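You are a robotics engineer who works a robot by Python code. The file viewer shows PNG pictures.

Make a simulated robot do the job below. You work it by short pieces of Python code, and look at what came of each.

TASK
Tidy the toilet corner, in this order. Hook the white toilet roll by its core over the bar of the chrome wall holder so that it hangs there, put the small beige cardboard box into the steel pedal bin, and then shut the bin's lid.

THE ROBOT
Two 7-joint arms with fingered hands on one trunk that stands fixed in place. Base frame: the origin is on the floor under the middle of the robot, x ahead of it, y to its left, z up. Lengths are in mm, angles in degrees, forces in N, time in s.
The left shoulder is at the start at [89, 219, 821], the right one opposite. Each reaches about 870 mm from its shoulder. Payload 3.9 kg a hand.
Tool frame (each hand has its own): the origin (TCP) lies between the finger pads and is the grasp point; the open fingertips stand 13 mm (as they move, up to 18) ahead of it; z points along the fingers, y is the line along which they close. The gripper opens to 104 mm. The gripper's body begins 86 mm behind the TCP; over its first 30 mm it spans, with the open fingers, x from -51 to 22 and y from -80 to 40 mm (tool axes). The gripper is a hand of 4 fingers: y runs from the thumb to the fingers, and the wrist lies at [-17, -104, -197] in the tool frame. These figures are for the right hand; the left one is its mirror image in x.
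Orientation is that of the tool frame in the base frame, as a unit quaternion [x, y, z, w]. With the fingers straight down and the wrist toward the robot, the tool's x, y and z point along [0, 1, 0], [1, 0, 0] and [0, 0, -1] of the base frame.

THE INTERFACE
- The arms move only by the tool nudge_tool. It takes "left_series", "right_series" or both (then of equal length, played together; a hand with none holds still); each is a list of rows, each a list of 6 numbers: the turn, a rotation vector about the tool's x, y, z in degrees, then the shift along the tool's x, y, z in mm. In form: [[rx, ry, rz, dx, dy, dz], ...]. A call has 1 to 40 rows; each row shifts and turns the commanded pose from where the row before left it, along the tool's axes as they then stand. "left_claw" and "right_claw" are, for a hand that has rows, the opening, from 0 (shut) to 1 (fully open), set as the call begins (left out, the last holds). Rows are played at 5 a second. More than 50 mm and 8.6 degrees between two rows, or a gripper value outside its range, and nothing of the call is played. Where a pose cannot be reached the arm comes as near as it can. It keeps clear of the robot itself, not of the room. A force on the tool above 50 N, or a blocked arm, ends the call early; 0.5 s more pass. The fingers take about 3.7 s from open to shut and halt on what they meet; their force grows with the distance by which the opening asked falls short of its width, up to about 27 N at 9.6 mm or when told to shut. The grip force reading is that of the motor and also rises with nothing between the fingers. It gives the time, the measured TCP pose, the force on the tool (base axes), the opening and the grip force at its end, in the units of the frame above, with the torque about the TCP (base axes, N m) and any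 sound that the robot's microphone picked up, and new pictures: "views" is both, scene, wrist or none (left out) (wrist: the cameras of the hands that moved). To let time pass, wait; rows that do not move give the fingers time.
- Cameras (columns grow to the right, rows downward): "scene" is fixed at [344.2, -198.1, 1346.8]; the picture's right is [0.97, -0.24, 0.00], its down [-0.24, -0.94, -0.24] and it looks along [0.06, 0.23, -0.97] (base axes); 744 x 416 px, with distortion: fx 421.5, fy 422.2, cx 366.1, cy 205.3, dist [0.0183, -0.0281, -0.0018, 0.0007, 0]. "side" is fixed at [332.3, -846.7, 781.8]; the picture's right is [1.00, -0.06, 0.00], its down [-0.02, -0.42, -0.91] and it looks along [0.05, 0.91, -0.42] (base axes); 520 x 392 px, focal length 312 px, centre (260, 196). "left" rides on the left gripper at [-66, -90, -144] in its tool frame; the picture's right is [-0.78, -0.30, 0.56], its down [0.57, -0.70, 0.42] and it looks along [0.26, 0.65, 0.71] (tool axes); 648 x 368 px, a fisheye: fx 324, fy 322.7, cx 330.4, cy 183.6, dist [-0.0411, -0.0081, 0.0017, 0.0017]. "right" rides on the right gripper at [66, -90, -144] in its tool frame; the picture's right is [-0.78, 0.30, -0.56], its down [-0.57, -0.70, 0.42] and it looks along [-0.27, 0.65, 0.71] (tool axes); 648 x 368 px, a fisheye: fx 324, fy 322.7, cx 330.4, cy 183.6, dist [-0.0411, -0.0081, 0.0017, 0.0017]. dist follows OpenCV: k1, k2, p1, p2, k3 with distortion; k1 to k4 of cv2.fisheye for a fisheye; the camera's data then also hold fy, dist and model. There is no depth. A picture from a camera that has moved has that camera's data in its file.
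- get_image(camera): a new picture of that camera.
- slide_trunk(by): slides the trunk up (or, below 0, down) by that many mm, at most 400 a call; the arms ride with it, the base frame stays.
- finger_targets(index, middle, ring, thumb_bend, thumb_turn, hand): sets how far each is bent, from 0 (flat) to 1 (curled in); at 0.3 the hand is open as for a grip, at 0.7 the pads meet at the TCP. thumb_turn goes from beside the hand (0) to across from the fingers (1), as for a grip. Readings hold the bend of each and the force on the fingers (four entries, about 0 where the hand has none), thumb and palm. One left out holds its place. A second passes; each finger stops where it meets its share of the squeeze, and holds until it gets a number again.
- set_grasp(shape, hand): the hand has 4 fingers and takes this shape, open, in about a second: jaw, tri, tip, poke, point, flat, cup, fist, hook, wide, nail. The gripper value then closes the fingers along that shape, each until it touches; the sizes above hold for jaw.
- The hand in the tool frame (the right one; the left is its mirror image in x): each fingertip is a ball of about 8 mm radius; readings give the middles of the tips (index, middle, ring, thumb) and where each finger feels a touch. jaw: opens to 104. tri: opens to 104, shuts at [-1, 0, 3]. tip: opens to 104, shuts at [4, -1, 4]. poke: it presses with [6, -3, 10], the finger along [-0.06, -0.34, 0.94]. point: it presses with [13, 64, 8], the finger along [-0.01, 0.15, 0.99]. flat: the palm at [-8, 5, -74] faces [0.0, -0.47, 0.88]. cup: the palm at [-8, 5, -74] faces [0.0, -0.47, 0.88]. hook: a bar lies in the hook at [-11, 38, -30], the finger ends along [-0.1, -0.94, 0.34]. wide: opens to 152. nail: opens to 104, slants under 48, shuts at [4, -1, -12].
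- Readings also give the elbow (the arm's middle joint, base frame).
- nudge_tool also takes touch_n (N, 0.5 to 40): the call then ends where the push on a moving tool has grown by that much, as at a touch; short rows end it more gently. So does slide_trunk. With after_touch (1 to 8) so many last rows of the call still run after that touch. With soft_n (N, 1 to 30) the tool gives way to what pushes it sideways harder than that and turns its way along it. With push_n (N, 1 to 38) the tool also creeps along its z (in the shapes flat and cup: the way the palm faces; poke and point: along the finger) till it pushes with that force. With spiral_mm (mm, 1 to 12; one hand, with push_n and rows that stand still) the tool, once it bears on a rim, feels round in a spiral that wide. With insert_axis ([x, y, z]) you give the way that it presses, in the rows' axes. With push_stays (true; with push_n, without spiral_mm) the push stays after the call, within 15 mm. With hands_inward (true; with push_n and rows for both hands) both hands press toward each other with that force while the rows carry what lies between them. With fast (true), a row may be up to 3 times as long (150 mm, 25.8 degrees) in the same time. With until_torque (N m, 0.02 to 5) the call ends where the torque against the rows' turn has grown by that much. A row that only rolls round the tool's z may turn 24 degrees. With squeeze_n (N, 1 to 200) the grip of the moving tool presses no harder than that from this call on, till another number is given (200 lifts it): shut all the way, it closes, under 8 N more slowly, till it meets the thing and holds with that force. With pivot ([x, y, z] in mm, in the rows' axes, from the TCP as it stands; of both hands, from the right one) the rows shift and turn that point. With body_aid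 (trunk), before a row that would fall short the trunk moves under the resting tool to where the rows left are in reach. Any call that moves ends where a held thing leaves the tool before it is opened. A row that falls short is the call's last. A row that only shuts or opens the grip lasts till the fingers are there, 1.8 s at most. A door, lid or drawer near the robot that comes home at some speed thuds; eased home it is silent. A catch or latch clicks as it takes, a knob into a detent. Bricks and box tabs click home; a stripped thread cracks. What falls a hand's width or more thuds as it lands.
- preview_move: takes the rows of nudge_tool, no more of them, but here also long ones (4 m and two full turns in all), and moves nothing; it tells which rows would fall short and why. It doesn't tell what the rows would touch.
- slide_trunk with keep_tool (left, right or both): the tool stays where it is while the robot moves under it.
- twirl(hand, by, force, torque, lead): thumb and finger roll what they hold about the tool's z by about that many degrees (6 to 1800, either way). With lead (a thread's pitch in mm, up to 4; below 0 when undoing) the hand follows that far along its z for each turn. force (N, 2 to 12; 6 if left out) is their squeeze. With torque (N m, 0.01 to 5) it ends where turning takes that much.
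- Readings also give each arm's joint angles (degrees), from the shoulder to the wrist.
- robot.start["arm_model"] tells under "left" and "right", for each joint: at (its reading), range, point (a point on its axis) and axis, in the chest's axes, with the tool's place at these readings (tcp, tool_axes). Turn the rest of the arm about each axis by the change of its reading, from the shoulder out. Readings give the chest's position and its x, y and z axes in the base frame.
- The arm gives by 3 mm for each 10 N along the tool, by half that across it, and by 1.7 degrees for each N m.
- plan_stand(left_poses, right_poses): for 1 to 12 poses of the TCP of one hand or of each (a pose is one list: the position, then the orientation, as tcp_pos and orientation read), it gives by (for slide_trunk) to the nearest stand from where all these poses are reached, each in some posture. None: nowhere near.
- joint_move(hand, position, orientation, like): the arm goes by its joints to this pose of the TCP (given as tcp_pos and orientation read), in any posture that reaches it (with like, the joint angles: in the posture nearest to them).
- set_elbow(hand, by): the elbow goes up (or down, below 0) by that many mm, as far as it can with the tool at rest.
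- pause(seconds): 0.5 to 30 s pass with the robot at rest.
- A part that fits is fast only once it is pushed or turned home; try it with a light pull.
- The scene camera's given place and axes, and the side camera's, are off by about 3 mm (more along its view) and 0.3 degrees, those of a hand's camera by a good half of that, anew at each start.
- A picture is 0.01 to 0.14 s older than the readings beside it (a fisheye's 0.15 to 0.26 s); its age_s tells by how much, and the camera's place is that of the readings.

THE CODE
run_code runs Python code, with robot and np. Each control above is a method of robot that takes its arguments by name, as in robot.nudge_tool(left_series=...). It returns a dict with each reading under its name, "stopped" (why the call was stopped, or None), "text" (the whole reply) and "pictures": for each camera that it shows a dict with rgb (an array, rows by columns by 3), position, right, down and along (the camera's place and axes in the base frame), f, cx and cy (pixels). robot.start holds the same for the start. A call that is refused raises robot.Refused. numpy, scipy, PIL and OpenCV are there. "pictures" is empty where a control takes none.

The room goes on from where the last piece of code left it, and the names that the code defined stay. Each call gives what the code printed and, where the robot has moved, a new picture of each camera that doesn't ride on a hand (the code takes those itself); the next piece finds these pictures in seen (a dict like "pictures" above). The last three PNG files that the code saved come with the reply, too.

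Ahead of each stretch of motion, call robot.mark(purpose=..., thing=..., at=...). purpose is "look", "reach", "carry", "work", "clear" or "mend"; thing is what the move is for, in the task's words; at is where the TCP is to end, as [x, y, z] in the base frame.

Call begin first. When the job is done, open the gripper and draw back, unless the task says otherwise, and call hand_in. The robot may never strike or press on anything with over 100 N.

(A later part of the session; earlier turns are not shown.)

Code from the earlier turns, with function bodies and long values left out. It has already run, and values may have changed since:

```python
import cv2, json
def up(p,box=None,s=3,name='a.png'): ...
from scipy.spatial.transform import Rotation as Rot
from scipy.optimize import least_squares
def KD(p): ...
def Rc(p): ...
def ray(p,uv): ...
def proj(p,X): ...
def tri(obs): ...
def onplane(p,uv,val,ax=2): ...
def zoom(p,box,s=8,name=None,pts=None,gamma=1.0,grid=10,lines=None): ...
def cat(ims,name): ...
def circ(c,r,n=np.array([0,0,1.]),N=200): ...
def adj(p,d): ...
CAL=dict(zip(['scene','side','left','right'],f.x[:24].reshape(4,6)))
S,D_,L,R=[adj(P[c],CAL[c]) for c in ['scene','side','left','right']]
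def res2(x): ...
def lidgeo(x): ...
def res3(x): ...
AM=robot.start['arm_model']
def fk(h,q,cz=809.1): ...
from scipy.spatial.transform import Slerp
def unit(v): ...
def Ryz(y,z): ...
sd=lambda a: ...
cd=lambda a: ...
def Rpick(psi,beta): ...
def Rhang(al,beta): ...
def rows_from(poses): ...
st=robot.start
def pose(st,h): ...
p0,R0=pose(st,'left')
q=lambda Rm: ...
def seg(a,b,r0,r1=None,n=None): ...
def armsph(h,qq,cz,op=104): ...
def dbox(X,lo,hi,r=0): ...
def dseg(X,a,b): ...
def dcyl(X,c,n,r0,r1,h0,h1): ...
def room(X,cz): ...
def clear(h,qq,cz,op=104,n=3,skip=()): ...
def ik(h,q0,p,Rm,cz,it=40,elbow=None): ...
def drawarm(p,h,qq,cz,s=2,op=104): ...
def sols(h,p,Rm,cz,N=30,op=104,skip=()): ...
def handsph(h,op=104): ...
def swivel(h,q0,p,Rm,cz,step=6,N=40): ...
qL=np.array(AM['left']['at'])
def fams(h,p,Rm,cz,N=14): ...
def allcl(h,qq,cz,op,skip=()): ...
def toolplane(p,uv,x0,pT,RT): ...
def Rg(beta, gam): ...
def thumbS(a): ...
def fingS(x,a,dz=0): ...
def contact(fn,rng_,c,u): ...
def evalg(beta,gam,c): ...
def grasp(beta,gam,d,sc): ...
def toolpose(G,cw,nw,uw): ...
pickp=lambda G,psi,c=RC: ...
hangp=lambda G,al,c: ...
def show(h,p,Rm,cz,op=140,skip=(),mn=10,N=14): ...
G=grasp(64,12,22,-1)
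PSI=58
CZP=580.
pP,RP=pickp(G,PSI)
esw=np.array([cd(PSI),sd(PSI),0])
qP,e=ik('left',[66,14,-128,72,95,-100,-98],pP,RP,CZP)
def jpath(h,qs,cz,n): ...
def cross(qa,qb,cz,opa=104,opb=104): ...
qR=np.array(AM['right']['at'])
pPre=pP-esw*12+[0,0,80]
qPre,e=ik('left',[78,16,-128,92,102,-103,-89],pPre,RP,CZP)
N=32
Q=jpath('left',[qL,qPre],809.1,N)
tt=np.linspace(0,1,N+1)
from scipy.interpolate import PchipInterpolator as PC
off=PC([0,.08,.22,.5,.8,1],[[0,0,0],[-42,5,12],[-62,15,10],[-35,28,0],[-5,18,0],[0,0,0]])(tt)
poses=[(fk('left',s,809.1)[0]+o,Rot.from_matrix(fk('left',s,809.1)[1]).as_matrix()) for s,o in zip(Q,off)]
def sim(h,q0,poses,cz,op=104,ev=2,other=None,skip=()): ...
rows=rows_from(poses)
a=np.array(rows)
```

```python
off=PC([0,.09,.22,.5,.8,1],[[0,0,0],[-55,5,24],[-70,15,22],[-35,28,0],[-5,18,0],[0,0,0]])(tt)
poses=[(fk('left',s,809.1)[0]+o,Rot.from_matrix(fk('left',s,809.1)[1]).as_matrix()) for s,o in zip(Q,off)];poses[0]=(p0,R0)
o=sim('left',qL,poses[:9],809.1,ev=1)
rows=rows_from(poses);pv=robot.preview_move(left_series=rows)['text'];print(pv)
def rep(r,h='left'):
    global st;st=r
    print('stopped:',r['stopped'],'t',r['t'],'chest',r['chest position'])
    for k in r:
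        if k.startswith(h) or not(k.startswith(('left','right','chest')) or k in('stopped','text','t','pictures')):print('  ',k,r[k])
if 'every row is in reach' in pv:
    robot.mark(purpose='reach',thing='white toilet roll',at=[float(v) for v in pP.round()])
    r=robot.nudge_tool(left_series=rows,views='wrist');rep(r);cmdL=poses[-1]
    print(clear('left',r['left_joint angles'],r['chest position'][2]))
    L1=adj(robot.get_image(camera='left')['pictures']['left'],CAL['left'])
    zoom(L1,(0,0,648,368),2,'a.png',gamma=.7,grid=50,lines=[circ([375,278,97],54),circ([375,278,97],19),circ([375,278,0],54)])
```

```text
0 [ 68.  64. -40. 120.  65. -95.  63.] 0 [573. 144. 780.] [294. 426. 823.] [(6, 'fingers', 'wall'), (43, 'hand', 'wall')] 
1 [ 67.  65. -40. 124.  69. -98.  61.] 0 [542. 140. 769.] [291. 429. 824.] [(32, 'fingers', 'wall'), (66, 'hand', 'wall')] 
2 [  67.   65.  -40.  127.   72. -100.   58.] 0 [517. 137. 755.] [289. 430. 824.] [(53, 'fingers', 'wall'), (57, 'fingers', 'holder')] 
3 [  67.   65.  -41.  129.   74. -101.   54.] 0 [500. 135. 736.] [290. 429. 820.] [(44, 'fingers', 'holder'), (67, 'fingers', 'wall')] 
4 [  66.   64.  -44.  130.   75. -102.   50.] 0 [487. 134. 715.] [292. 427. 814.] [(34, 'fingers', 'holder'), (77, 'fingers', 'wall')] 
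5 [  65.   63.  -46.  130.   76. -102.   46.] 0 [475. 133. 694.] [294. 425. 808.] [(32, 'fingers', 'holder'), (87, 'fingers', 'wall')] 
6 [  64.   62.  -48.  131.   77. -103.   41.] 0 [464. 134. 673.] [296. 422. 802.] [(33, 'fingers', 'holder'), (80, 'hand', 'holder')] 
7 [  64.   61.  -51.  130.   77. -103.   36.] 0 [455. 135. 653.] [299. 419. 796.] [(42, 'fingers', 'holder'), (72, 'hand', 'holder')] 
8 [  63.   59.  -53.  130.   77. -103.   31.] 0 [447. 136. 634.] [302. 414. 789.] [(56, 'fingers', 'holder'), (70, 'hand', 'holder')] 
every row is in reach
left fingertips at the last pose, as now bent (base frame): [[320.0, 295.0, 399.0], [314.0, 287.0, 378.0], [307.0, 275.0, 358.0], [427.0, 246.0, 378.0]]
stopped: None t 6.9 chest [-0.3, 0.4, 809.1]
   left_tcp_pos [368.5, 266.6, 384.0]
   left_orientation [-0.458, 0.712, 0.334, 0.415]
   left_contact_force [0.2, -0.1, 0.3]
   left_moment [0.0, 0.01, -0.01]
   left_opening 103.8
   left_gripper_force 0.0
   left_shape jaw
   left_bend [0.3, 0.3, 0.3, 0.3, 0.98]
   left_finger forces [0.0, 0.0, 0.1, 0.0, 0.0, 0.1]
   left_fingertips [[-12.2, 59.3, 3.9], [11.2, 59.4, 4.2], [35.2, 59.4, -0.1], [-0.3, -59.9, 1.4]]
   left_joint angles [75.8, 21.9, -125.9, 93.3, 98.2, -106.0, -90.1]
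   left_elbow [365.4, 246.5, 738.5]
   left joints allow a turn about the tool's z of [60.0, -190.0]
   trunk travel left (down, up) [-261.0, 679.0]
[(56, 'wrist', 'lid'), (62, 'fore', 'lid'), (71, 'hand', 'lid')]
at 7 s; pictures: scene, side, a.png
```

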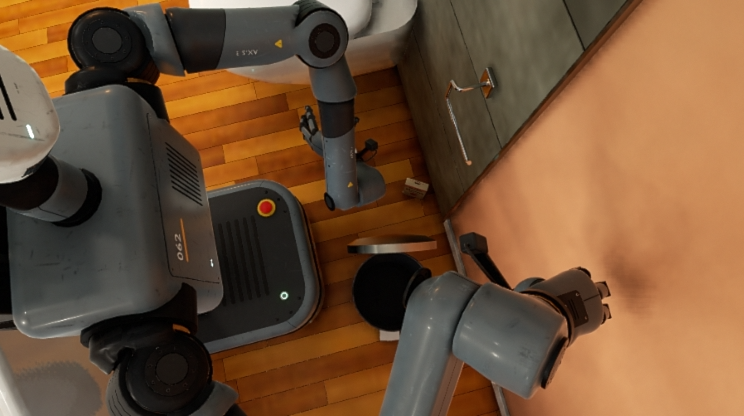

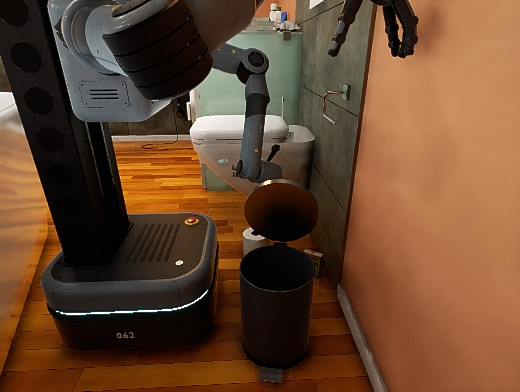

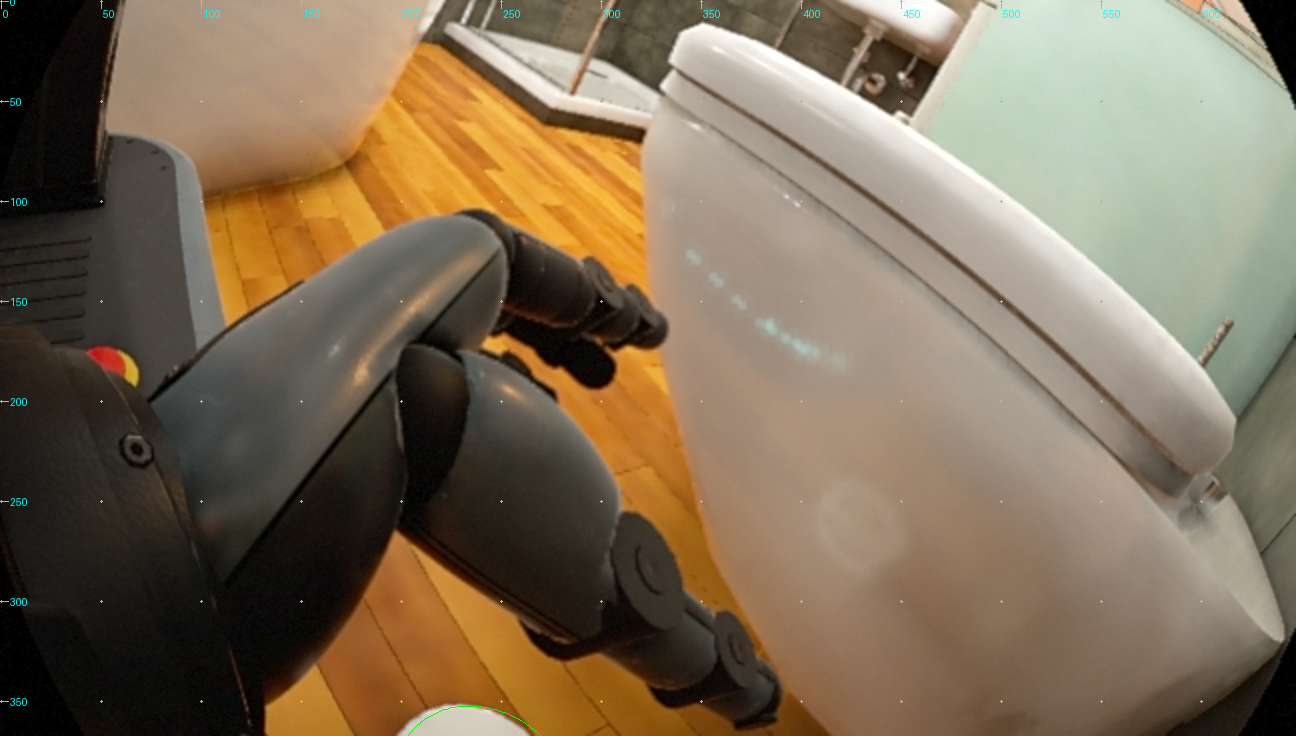

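```python
for cz in np.linspace(809,CZP,5):print(cz,clear('left',st['left_joint angles'],cz,150))
r=robot.set_grasp(shape='wide',hand='left');rep(r)
r=robot.slide_trunk(by=-229);rep(r)
def cam(c): return adj(robot.get_image(camera=c)['pictures'][c],CAL[c])
L2=cam('left')
zoom(L2,(150,100,450,368),4,'a.png',gamma=.7,grid=20,lines=[circ([375,278,97],54),circ([375,278,97],19),circ([375,278,0],54)])
R2=cam('right');zoom(R2,(0,0,648,368),2,'b.png',gamma=.7,grid=50,lines=[circ([375,278,97],54),circ([375,278,97],19),circ([375,278,0],54)])
```

```text
809.0 [(56, 'wrist', 'lid'), (62, 'fore', 'lid'), (71, 'hand', 'lid')]
751.75 [(42, 'wrist', 'lid'), (46, 'fore', 'lid'), (60, 'hand', 'lid')]
694.5 [(37, 'wrist', 'lid'), (41, 'fore', 'lid'), (51, 'hand', 'lid')]
637.25 [(41, 'wrist', 'lid'), (45, 'fore', 'lid'), (57, 'fingers', 'base')]
580.0 [(56, 'fingers', 'base'), (63, 'hand', 'base'), (65, 'wrist', 'lid')]
stopped: None t 7.8 chest [-0.2, 0.3, 809.1]
   left_tcp_pos [368.6, 266.4, 384.1]
   left_orientation [-0.457, 0.711, 0.333, 0.418]
   left_contact_force [1.4, 0.6, -0.3]
   left_moment [0.02, -0.03, -0.01]
   left_opening 149.3
   left_gripper_force 0.1
   left_shape wide
   left_bend [0.15, 0.16, 0.16, 0.01, 0.96]
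   left_finger forces [0.0, 0.0, 0.0, 0.0, 0.0, 0.0]
   left_fingertips [[-14.7, 81.6, -12.8], [11.3, 83.3, -11.9], [37.4, 79.3, -14.0], [0.4, -82.9, -13.1]]
   left_joint angles [75.8, 22.0, -125.8, 93.3, 98.1, -106.0, -89.9]
   left_elbow [367.1, 246.0, 744.0]
   trunk travel left (down, up) [-261.0, 679.0]
stopped: None t 11.3 chest [-0.1, -0.2, 579.2]
   left_tcp_pos [370.4, 266.8, 156.7]
   left_orientation [-0.457, 0.711, 0.333, 0.418]
   left_contact_force [0.1, 0.1, 0.6]
   left_moment [-0.01, 0.02, -0.04]
   left_opening 150.7
   left_gripper_force 0.0
   left_shape wide
   left_bend [0.14, 0.16, 0.13, 0.0, 0.96]
   left_finger forces [0.1, 0.0, 0.0, 0.0, 0.0, 0.0]
   left_fingertips [[-14.9, 83.0, -15.2], [10.4, 83.7, -13.9], [37.8, 82.8, -17.0], [0.2, -82.9, -13.4]]
   left_joint angles [75.8, 22.1, -125.7, 93.3, 98.1, -106.1, -90.0]
   left_elbow [368.3, 243.7, 510.8]
   trunk travel left (down, up) [-32.0, 908.0]
at 11 s; pictures: scene, side, a.png, b.png
```

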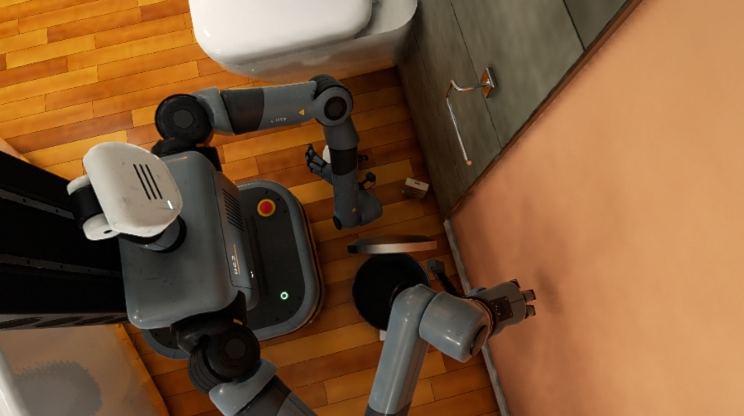

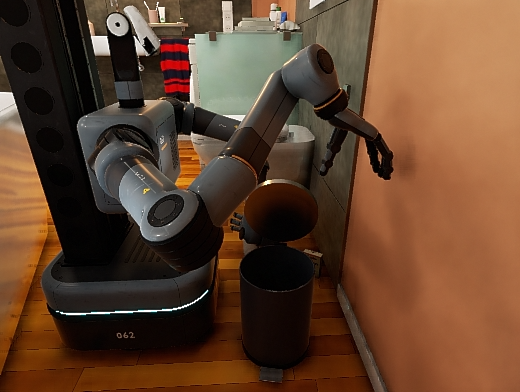

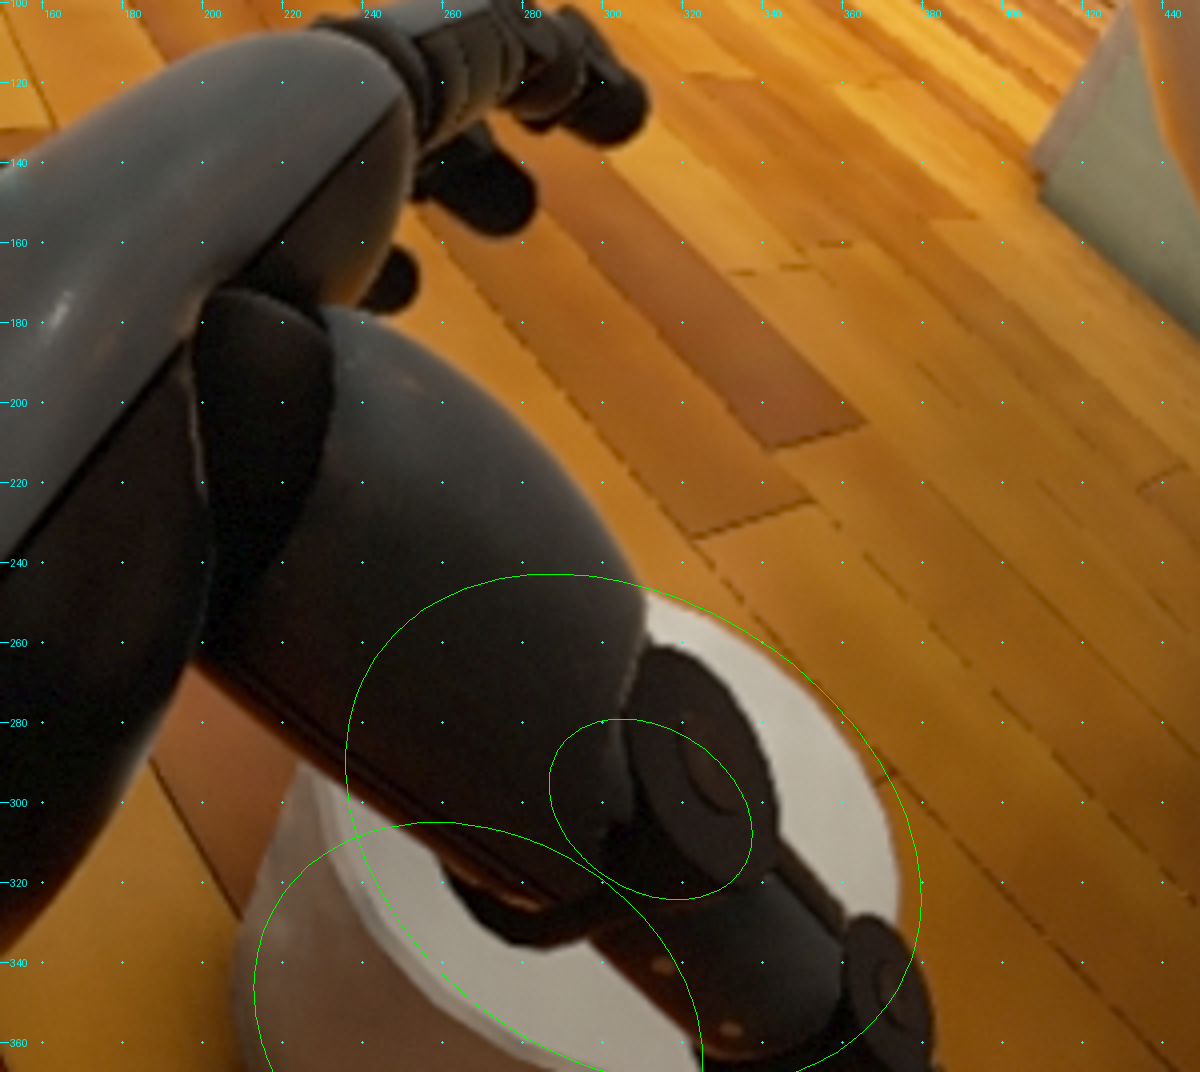

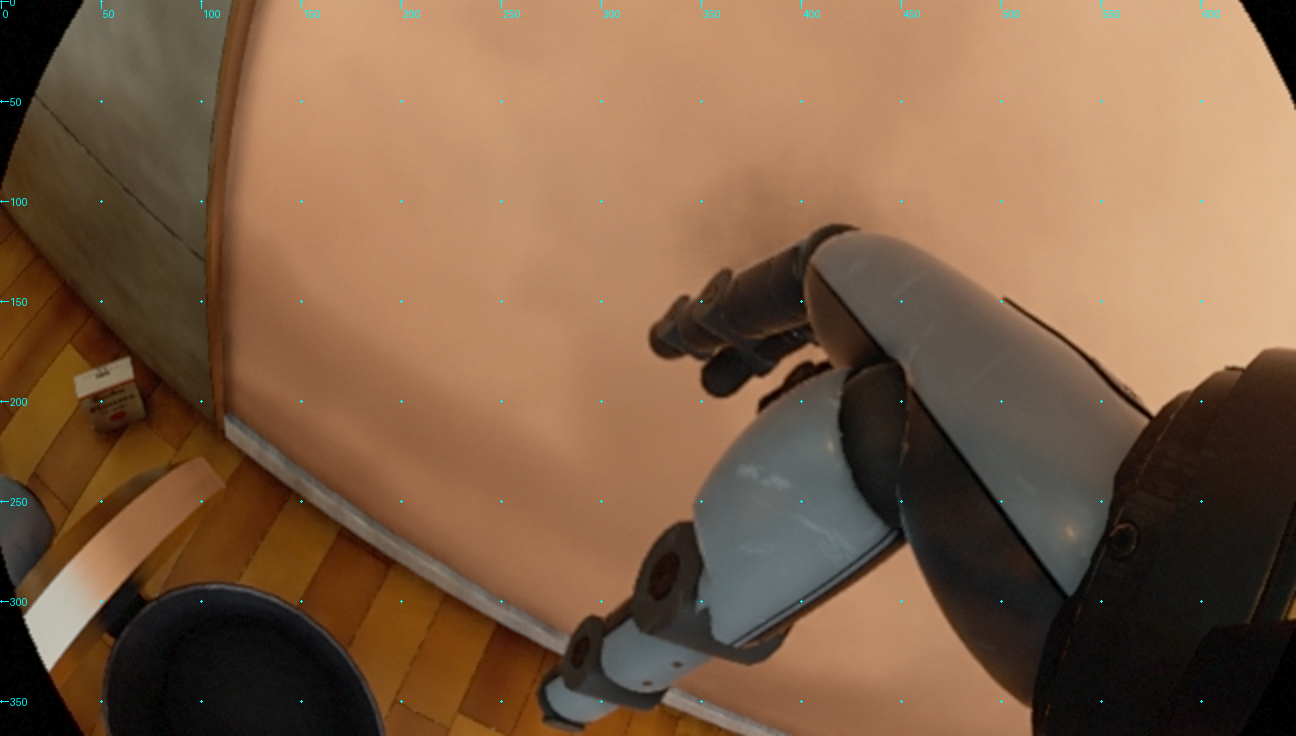

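```python
topE=[(L2,[(311,248),(340,263),(360,283),(370,300),(374.5,320),(232,300),(240,319),(260,343),(280,357),(300,366)]),(L1,[(231,352),(205,362),(262,361)])]
outE=[(L2,[(227,298),(240,328),(260,350),(280,363.5)])]
botE=[(L2,[(207.3,346),(212,366),(210,331)])]
def res(x):
    r=[]
    for C_,ob in((circ([x[0],x[1],x[2]],x[3]-x[4],N=3000),topE),(circ([x[0],x[1],x[2]-x[4]],x[3],N=3000),outE),(circ([x[0],x[1],x[4]],x[3],N=3000),botE)):
        for p,uvs in ob:
            q_=proj(p,C_)
            for uv in uvs:r.append(-cv2.pointPolygonTest(q_.astype(np.float32),(float(uv[0]),float(uv[1])),True))
    r+=list((proj(S,x[:3])[0]-(339.5,153.7))*1.5);r+=list((proj(D_,x[:3])[0]-(255,232.7))*1.5)
    return r
f=least_squares(res,[373,277,97,54,3],diff_step=[1e-3,1e-3,3e-3,5e-3,.1]);print(f.x,f.fun.round(1));rx=f.x
zoom(L2,(180,220,420,368),5,'a.png',gamma=.7,grid=20,lines=[circ(rx[:3],rx[3]-rx[4]),circ(rx[:3]-[0,0,rx[4]],rx[3]),circ([rx[0],rx[1],rx[4]],rx[3])])
```

```text
[371.97 275.46  97.11  55.35   2.35] [-1.2 -0.7 -0.5  0.1  0.4  1.  -0.1 -0.9 -0.8  0.5  0.   0.3  1.5  1.  -0.5 -0.7  0.   0.4  0.6 -0.3 -1.9  1.7 -0.5  0.4]
at 11 s; pictures: a.png
```

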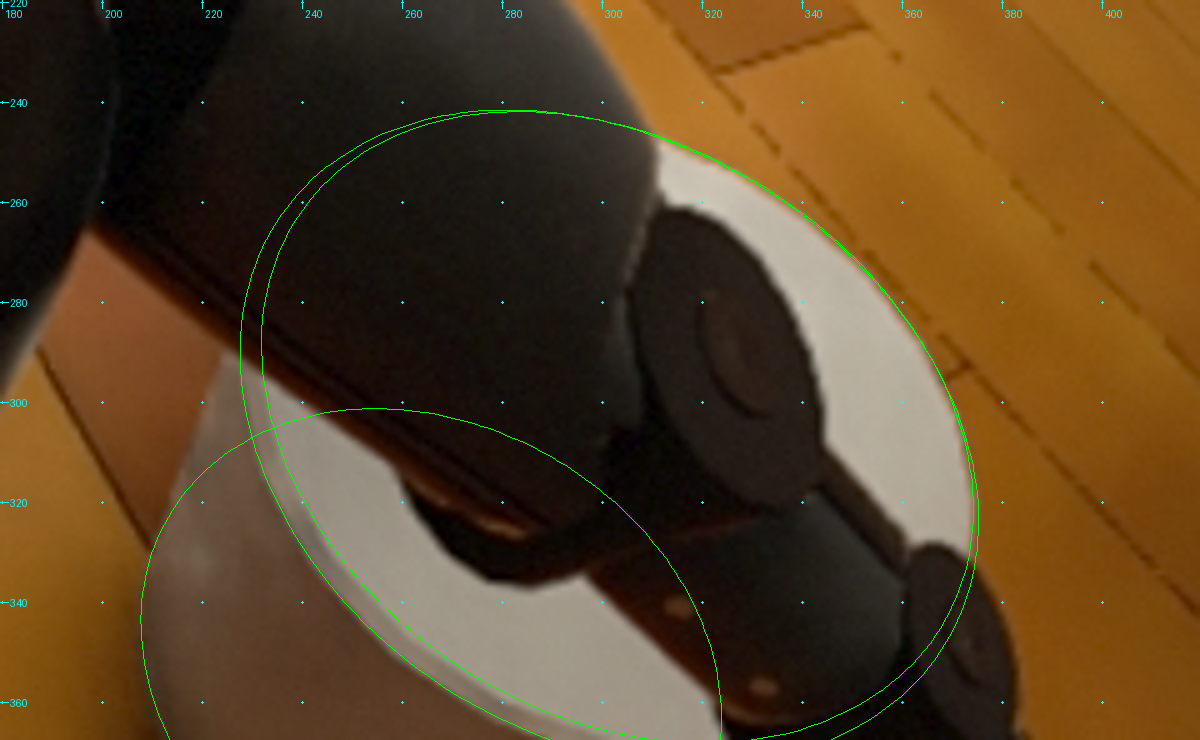

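```python
RC=np.array([372,275.5,48.5]);G=grasp(64,12,24,-1)
pP,RP=pickp(G,PSI,RC)
def path(keys,n,ease=True,wrot=3.0):
    Ps=np.array([k[0] for k in keys],float);Rs=Rot.from_matrix([k[1] for k in keys])
    d=np.hypot(np.linalg.norm(np.diff(Ps,axis=0),axis=1),wrot*np.degrees((Rs[:-1].inv()*Rs[1:]).magnitude()))
    t=np.r_[0,np.cumsum(d)];t/=t[-1];s=np.linspace(0,1,n+1)
    if ease:
        m=(s[1:]+s[:-1])/2;v=np.minimum(1,np.minimum(m,1-m)/.2+.25);s=np.r_[0,np.cumsum(v)];s/=s[-1]
    from scipy.spatial.transform import RotationSpline
    return list(zip(PC(t,Ps)(s),(RotationSpline(t,Rs) if len(keys)>2 else Slerp(t,Rs))(s).as_matrix()))
cur=pose(st,'left')
poses=path([cur,(pP-esw*10+[0,0,25],RP),(pP,RP)],10)
rows=rows_from(poses);pv=robot.preview_move(left_series=rows)['text'];print(pv,pP)
if 'every row is in reach' in pv:
    robot.mark(purpose='reach',thing='white toilet roll',at=[float(v) for v in pP.round()])
    r=robot.nudge_tool(left_series=rows,touch_n=4);rep(r)
    L3=cam('left')
    zoom(L3,(150,80,450,368),4,'a.png',gamma=.7,grid=20,lines=[circ(rx[:3],53),circ(rx[:3],19),circ([rx[0],rx[1],2],55)])
```

```text
every row is in reach
left fingertips at the last pose, as now bent (base frame): [[298.0, 297.0, 99.0], [292.0, 290.0, 74.0], [286.0, 276.0, 53.0], [450.0, 233.0, 70.0]] [376.24 274.91  72.64]
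stopped: None t 15.3 chest [-0.1, -0.1, 579.1]
   left_tcp_pos [375.8, 275.4, 70.4]
   left_orientation [-0.457, 0.711, 0.333, 0.418]
   left_contact_force [0.0, -0.7, 0.5]
   left_moment [-0.03, -0.01, -0.02]
   left_opening 150.7
   left_gripper_force 0.0
   left_shape wide
   left_bend [0.14, 0.16, 0.13, 0.0, 0.96]
   left_finger forces [0.0, 0.0, 0.1, 0.0, 0.5, 0.1]
   left_fingertips [[-14.9, 83.0, -15.2], [10.4, 83.7, -13.9], [37.8, 82.8, -17.0], [0.2, -82.9, -13.4]]
   left_touch [None, None, None, [-9.3, -38.3, -43.8]]
   left_joint angles [63.1, 13.2, -128.6, 71.2, 91.7, -103.2, -97.9]
   left_elbow [336.0, 217.6, 440.4]
   left joints allow a turn about the tool's z of [40.0, -100.0]
   trunk travel left (down, up) [-32.0, 908.0]
at 15 s; pictures: scene, side, a.png
```

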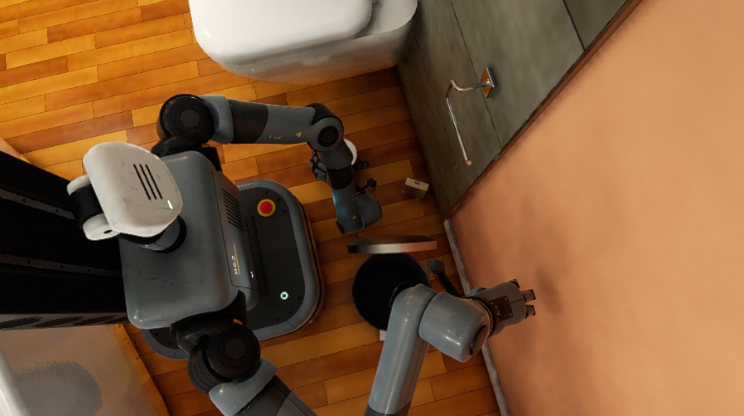

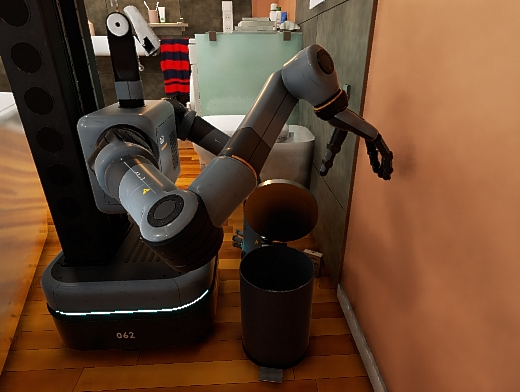

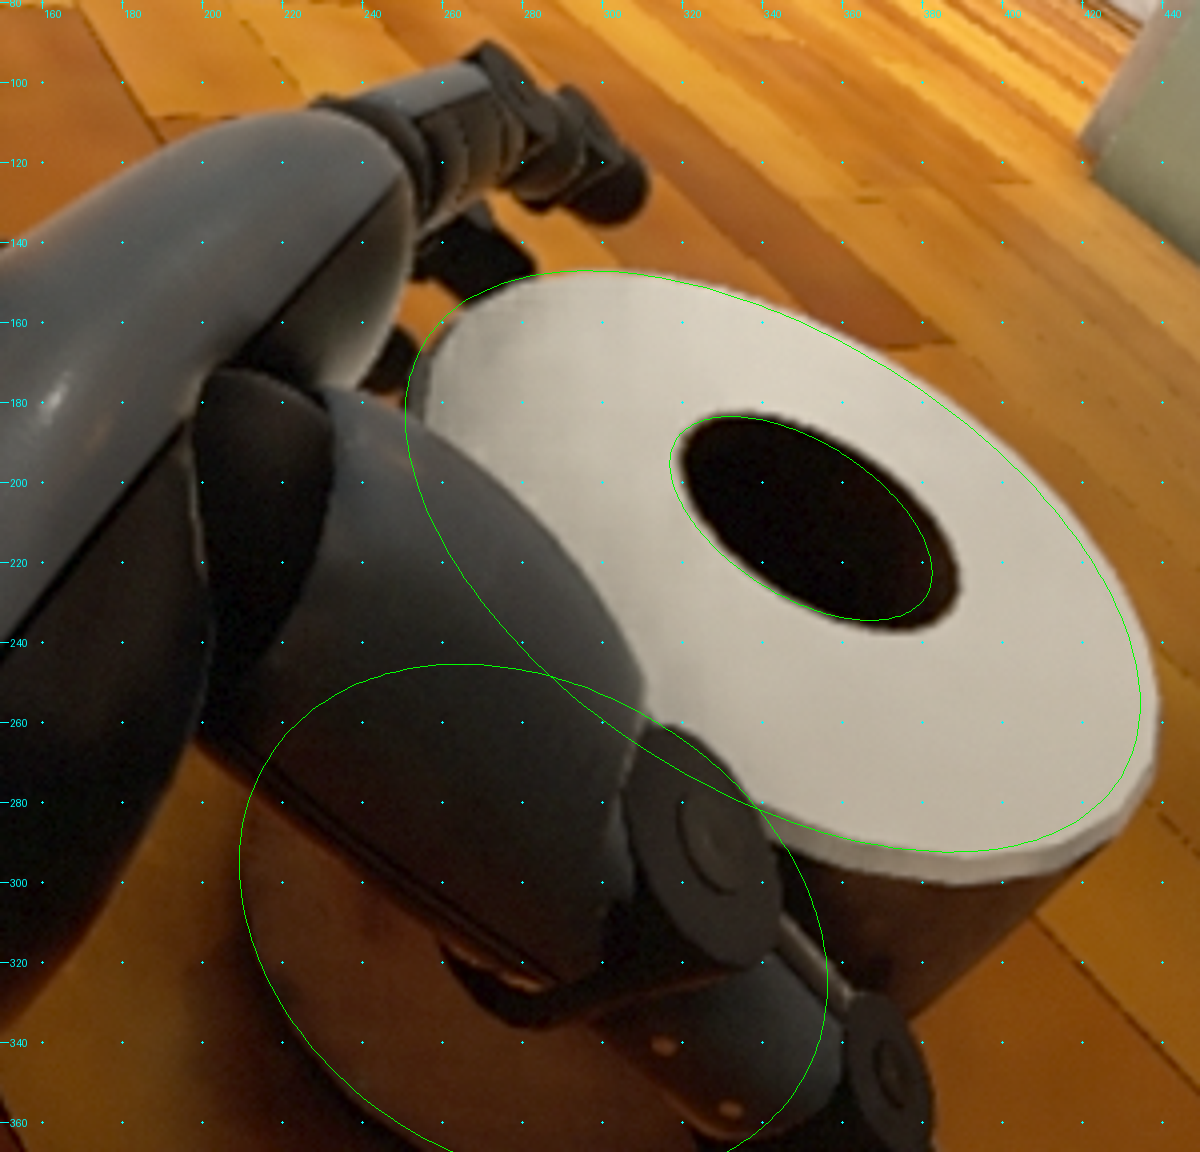

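```python
r=robot.nudge_tool(left_series=[[0]*6]*2,left_claw=0.45,squeeze_n=12);rep(r)
L4=cam('left')
zoom(L4,(150,80,450,368),4,'a.png',gamma=.7,grid=20,lines=[circ(rx[:3],53),circ(rx[:3],19),circ([rx[0],rx[1],2],55)])
```

```text
stopped: None t 17.4 chest [-0.2, -0.2, 579.2]
   left_tcp_pos [375.4, 275.4, 70.7]
   left_orientation [-0.458, 0.711, 0.334, 0.416]
   left_contact_force [-0.7, 0.3, 1.2]
   left_mean force [-0.04, -0.32, 0.71]
   left_moment [0.03, 0.1, 0.01]
   left_opening 113.1
   left_gripper_force 12.0
   left_shape wide
   left_bend [0.34, 0.39, 0.37, 0.14, 0.97]
   left_finger forces [5.6, 3.0, 0.1, 0.0, 7.4, 0.0]
   left_fingertips [[-11.9, 55.6, 3.8], [11.0, 47.9, 3.6], [33.7, 49.8, -0.7], [0.2, -74.0, -6.9]]
   left_touch [[-13.4, 40.7, -30.1], [10.0, 41.8, 5.1], None, [-5.8, -42.9, -33.9]]
   left_joint angles [63.1, 13.1, -128.6, 71.2, 91.8, -103.3, -98.0]
   left_elbow [336.0, 217.6, 440.4]
   left joints allow a turn about the tool's z of [40.0, -100.0]
   trunk travel left (down, up) [-32.0, 908.0]
at 17 s; pictures: scene, side, a.png
```

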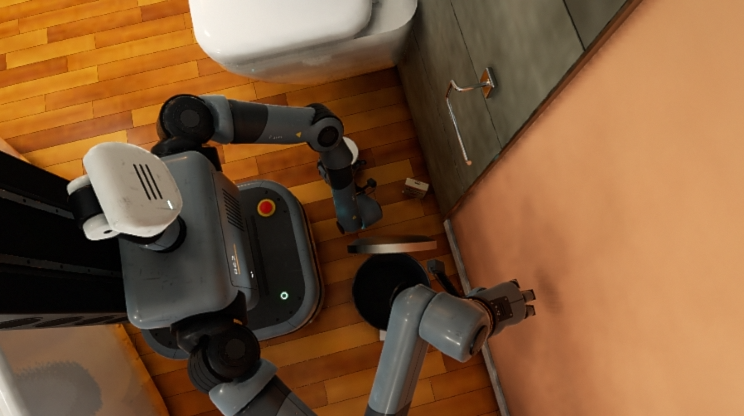

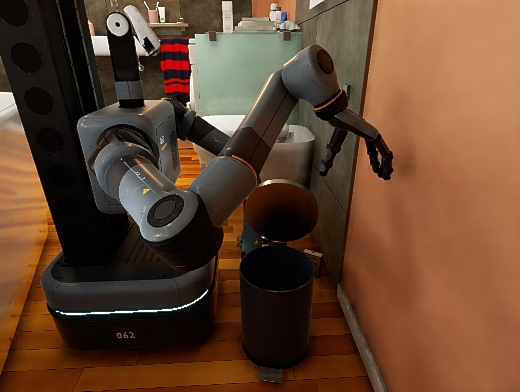

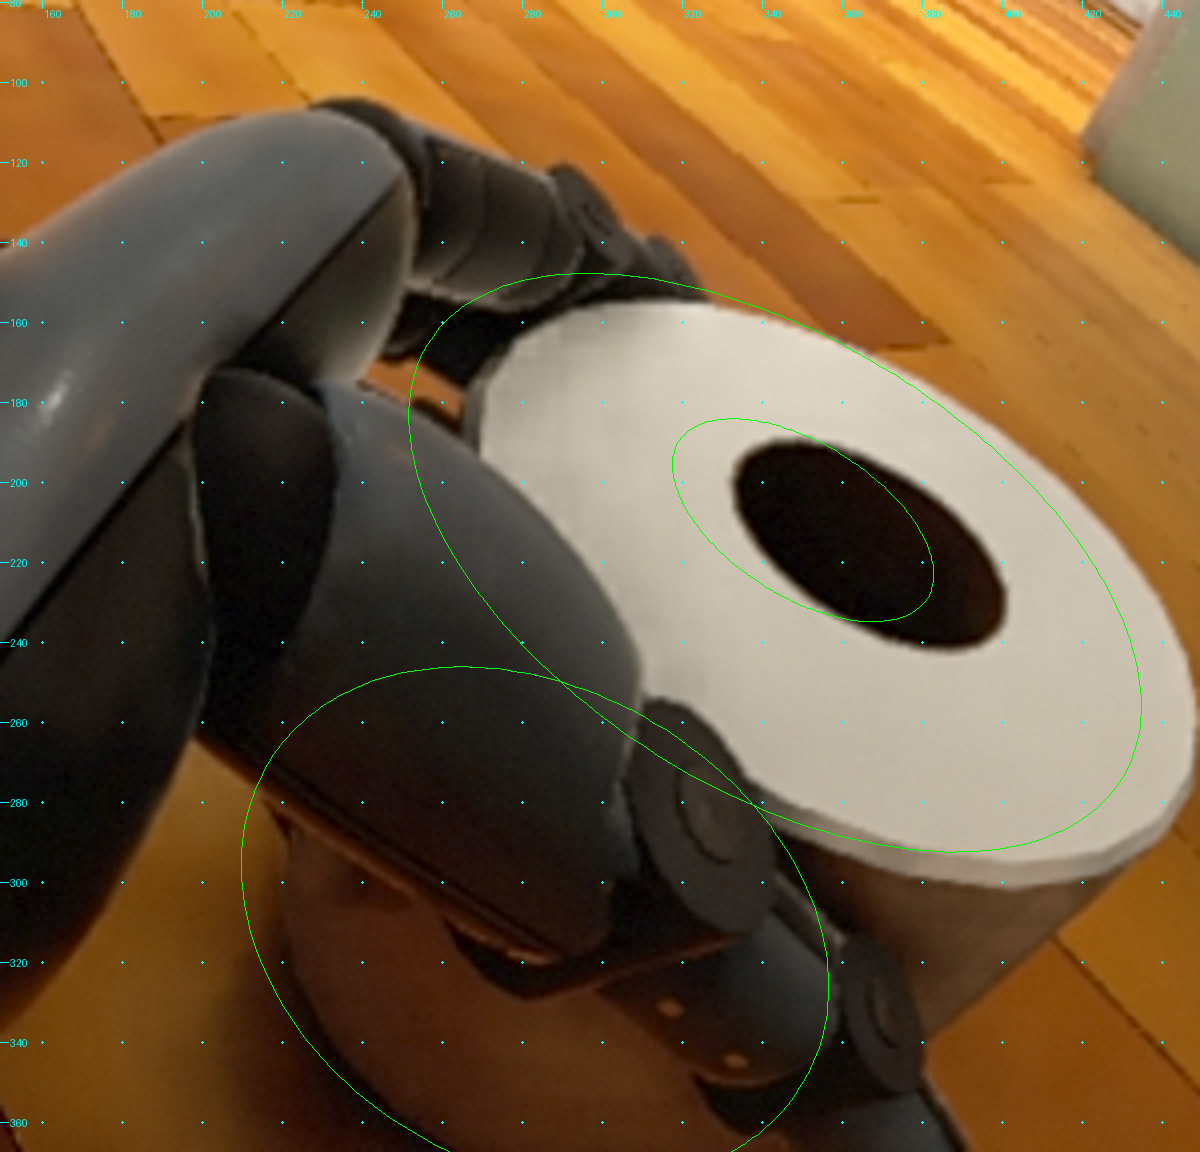

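```python
def corepts(p,seed,thr=70):
    g=cv2.cvtColor(np.array(p['rgb']).astype(np.uint8),cv2.COLOR_RGB2GRAY)
    g4=cv2.resize(g,None,fx=4,fy=4,interpolation=cv2.INTER_CUBIC)
    n,lab=cv2.connectedComponents((g4<thr).astype(np.uint8));m=(lab==lab[int(seed[1]*4),int(seed[0]*4)]).astype(np.uint8)
    c=max(cv2.findContours(m,cv2.RETR_EXTERNAL,cv2.CHAIN_APPROX_NONE)[0],key=len).reshape(-1,2)
    return (c[::max(1,len(c)//30)]+.5)/4-.5
def fitroll(p,T,core,top=(),sil=(),x0=None,rc=20.0,rt=52.6,ro=55.,free=False):
    pT,RT=T
    def tr(uv):o,d=ray(p,uv);return RT.T@(o-pT),RT.T@d
    rc_=[tr(u) for u in core];rt_=[tr(u) for u in top];rs_=[tr(u) for u in sil]
    def res(x):
        u=unit([1,x[3],x[4]]);c=x[:3];r=[]
        for rr,rad in((rc_,x[5] if free else rc),(rt_,rt)):
            for o,d in rr:X=o+d*((c-o)@u)/(d@u);r.append(np.linalg.norm(X-c)-rad)
        for o,d in rs_:r.append(2*(abs((c-o)@unit(np.cross(d,u)))-ro))
        return r
    f=least_squares(res,list(x0 if x0 is not None else [-20,0,-5,-.1,.45])+([20] if free else []))
    u=unit([1,f.x[3],f.x[4]]);print('top',f.x[:3],'u',u,'rms',np.sqrt(np.mean(f.fun**2)).round(2),f.x[5:],'world top',RT@f.x[:3]+pT,'world u',RT@u)
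    return f.x[:3],u
T=pose(st,'left')
topP=[(270,185),(280,164),(300,155.5),(340,158),(380,173),(420,203),(440,231),(447,262),(430,288),(400,294.3),(360,285.5)]
silP=[(425,300),(405,318),(383,338),(221,300)]
c,u=fitroll(L4,T,corepts(L4,(365,215),90),topP,silP,free=True)
tp=[np.array(v) for v in st['left_touch'] if v is not None]
for X in tp:
    v=X-c;print('depth',(v@u).round(1),'rad',np.linalg.norm(v-u*(v@u)).round(1),'normal',-unit(v-u*(v@u)))
for X in st['left_fingertips']:
    v=X-c;print('tip depth',(v@u).round(1),'gap',(np.linalg.norm(v-u*(v@u))-63).round(1),-unit(v-u*(v@u)))
```

```text
top [-26.8    3.26  -3.2 ] u [ 0.89 -0.08  0.45] rms 0.86 [19.98] world top [377.73 283.83  96.44] world u [-0.01  0.02 -1.  ]
depth -3.1 rad 47.9 normal [-0.34 -0.78  0.53]
depth 33.4 rad 42.3 normal [-0.17 -0.97  0.16]
depth 8.6 rad 58.6 normal [-0.23  0.78  0.59]
tip depth 12.3 gap -9.5 [-0.07 -1.   -0.03]
tip depth 33.2 gap -14.4 [-0.17 -0.97  0.17]
tip depth 51.3 gap -6.5 [-0.26 -0.89  0.36]
tip depth 28.5 gap 13.8 [-0.02  0.98  0.21]
at 17 s; pictures: none, as the robot has not moved
```

```python
pT,RT=T
W=lambda X:np.array(X)@RT.T+pT
cp=corepts(L4,(365,215),90)
im=zoom(L4,(180,100,470,368),4,gamma=.7,grid=20,lines=[W(circ(c,52.6,u)),W(circ(c,20,u)),W(circ(c+u*95,55,u))]+[W(circ(x,8,np.array(x)-[-66,-90,-144])) for x in st['left_fingertips']],pts=W(tp));im.save('a.png')
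print(RT.T@(L4['position']-pT),Rc(L4)@RT)
S2=cam('scene');D2=cam('side')
ln=[W(circ(c,52.6,u)),W(circ(c,20,u)),W(circ(c+u*95,55,u))]
cat([zoom(S2,(300,125,390,205),9,gamma=.6,lines=ln,pts=W(st['left_fingertips'])),zoom(S,(310,125,370,205),9,gamma=1,lines=[circ(rx[:3],53),circ(rx[:3],20),circ([rx[0],rx[1],2],55)])],'b.png')
g=np.array(S['rgb'])[:,:,2];print(g[154,318:361]);print(g[133:184,339])
```

```text
[ -66.14  -89.98 -142.52] [[-0.78 -0.3   0.56]
 [ 0.57 -0.7   0.42]
 [ 0.27  0.65  0.71]]
[  4   4   6  15  76 171 157 152 154 155 153 153 155 156 161 131  37   0   0   0   1   1   1   2   1   0   0  27 104 144 144 141 140 138 138 138 138
 140 101  30   0   1   2]
[  6   7   9   0  11  67 138 139 137 138 140 140 140 141 142  71  10   0   2   3   2   1   1   1   0   0  15  84 158 153 151 150 149 148 148 147 149
 134  79  55  54  55  53  47  46  44  32  13   6   4   0]
at 17 s; pictures: a.png, b.png
```

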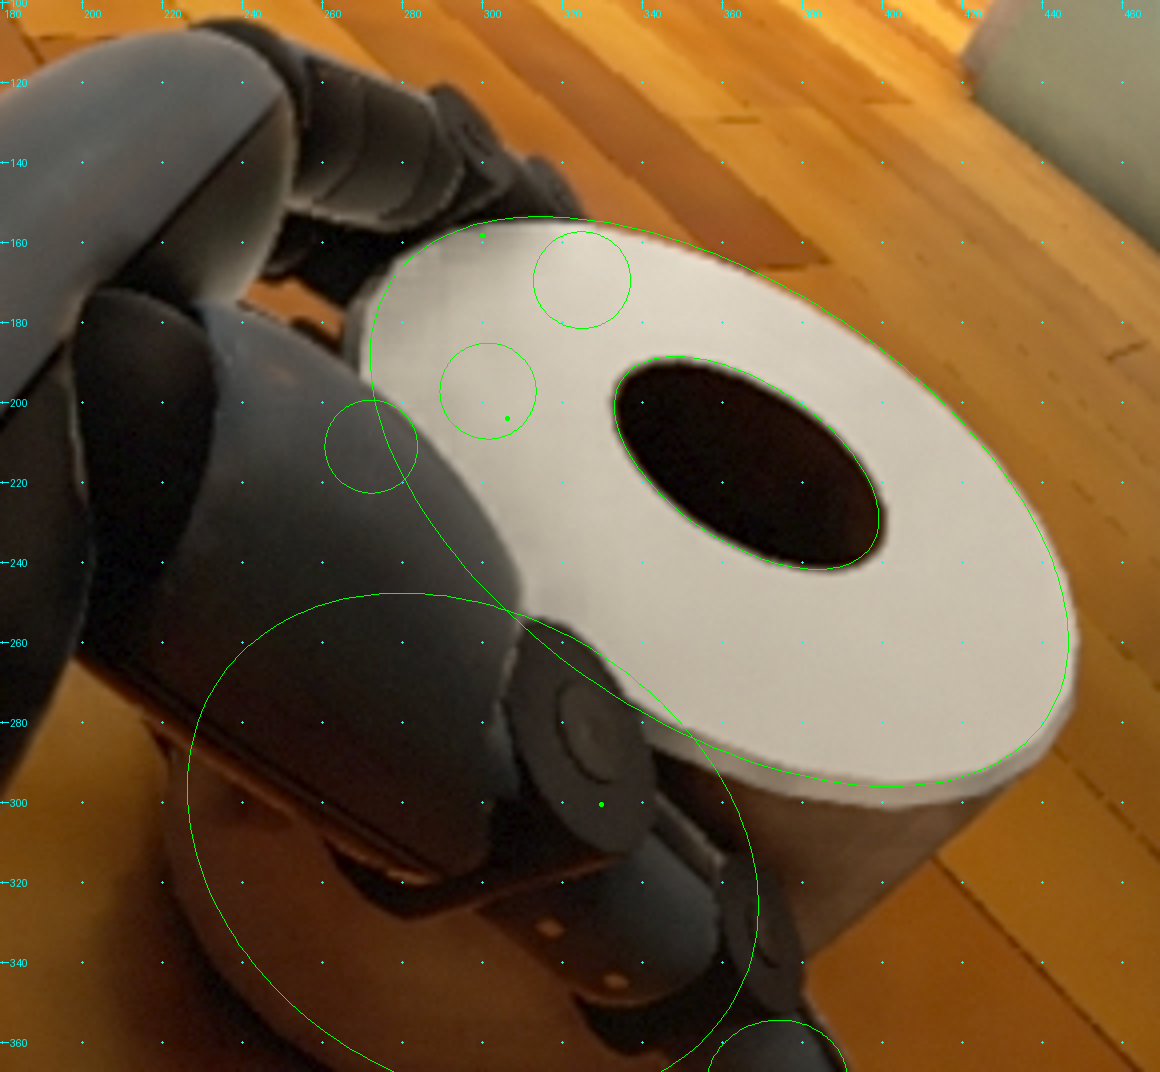

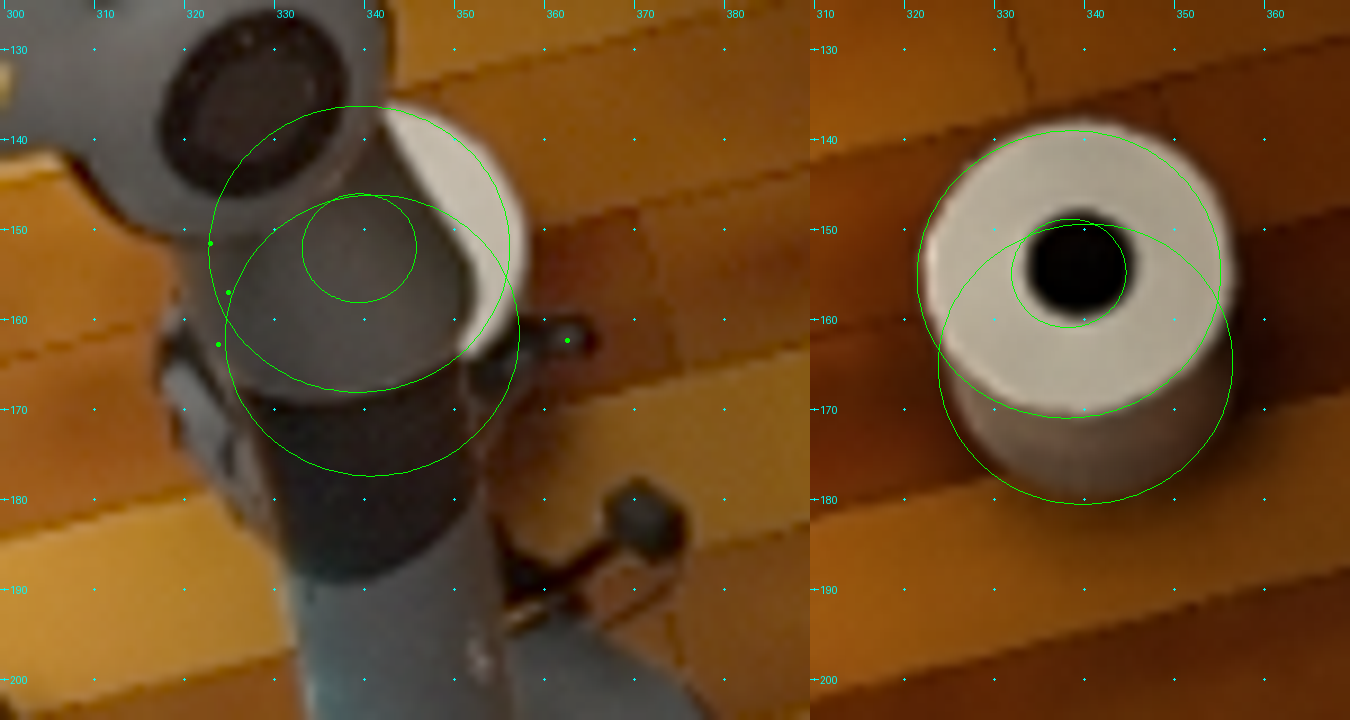

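```python
cat([zoom(L3,(190,240,440,368),5,gamma=.45,grid=10)],'a.png')
cat([zoom(L4,(190,240,440,368),5,gamma=.45,grid=10)],'b.png')
def outline(p,seed,thr=110,ch=2,n=60):
    g=np.array(p['rgb']).astype(np.uint8)[:,:,ch]
    g4=cv2.resize(g,None,fx=4,fy=4,interpolation=cv2.INTER_CUBIC)
    k,lab=cv2.connectedComponents((g4>thr).astype(np.uint8));m=(lab==lab[int(seed[1]*4),int(seed[0]*4)]).astype(np.uint8)
    c=max(cv2.findContours(m,cv2.RETR_EXTERNAL,cv2.CHAIN_APPROX_NONE)[0],key=len).reshape(-1,2)
    return (c[::max(1,len(c)//n)]+.5)/4-.5
for p,seed in((L3,(352,208)),(L4,(365,215))):
    cp=corepts(p,seed,110);o=outline(p,(400,260),120);o=o[(o[:,0]>350)|(o[:,1]<180)]
    for z in(97,103):
        for pts_ in(cp,o):
            X=np.array([onplane(p,u_,z) for u_ in pts_])[:,:2]
            f=least_squares(lambda x:np.linalg.norm(X-x[:2],axis=1)-x[2],[372,275,30]);print(z,f.x,f.fun.std().round(2))
for z in(97,103):
    X=np.array([onplane(L2,u_,z) for u_ in topE[0][1]])[:,:2]
    f=least_squares(lambda x:np.linalg.norm(X-x[:2],axis=1)-x[2],[372,275,30]);print('L2',z,f.x,f.fun.std().round(2),'scene',onplane(S,(339.3,153.8),z))
print(L2['position'],L3['position'])
```

```text
97 [373.2  278.41  20.85] 0.16
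97 [373.88 279.65  52.44] 1.7
103 [377.39 269.24  19.4 ] 0.15
103 [378.01 270.39  48.79] 1.59
97 [378.73 282.97  20.49] 0.39
97 [380.15 285.29  51.07] 1.1
103 [382.57 273.41  19.05] 0.37
103 [383.88 275.55  47.52] 1.03
L2 97 [372.58 275.33  52.68] 0.51 scene [376. 278.  97.]
L2 103 [374.48 270.48  50.82] 0.5 scene [375.8 275.8 103. ]
[427.01 137.33 267.2 ] [433.51 146.53 183.3 ]
at 17 s; pictures: a.png, b.png
```

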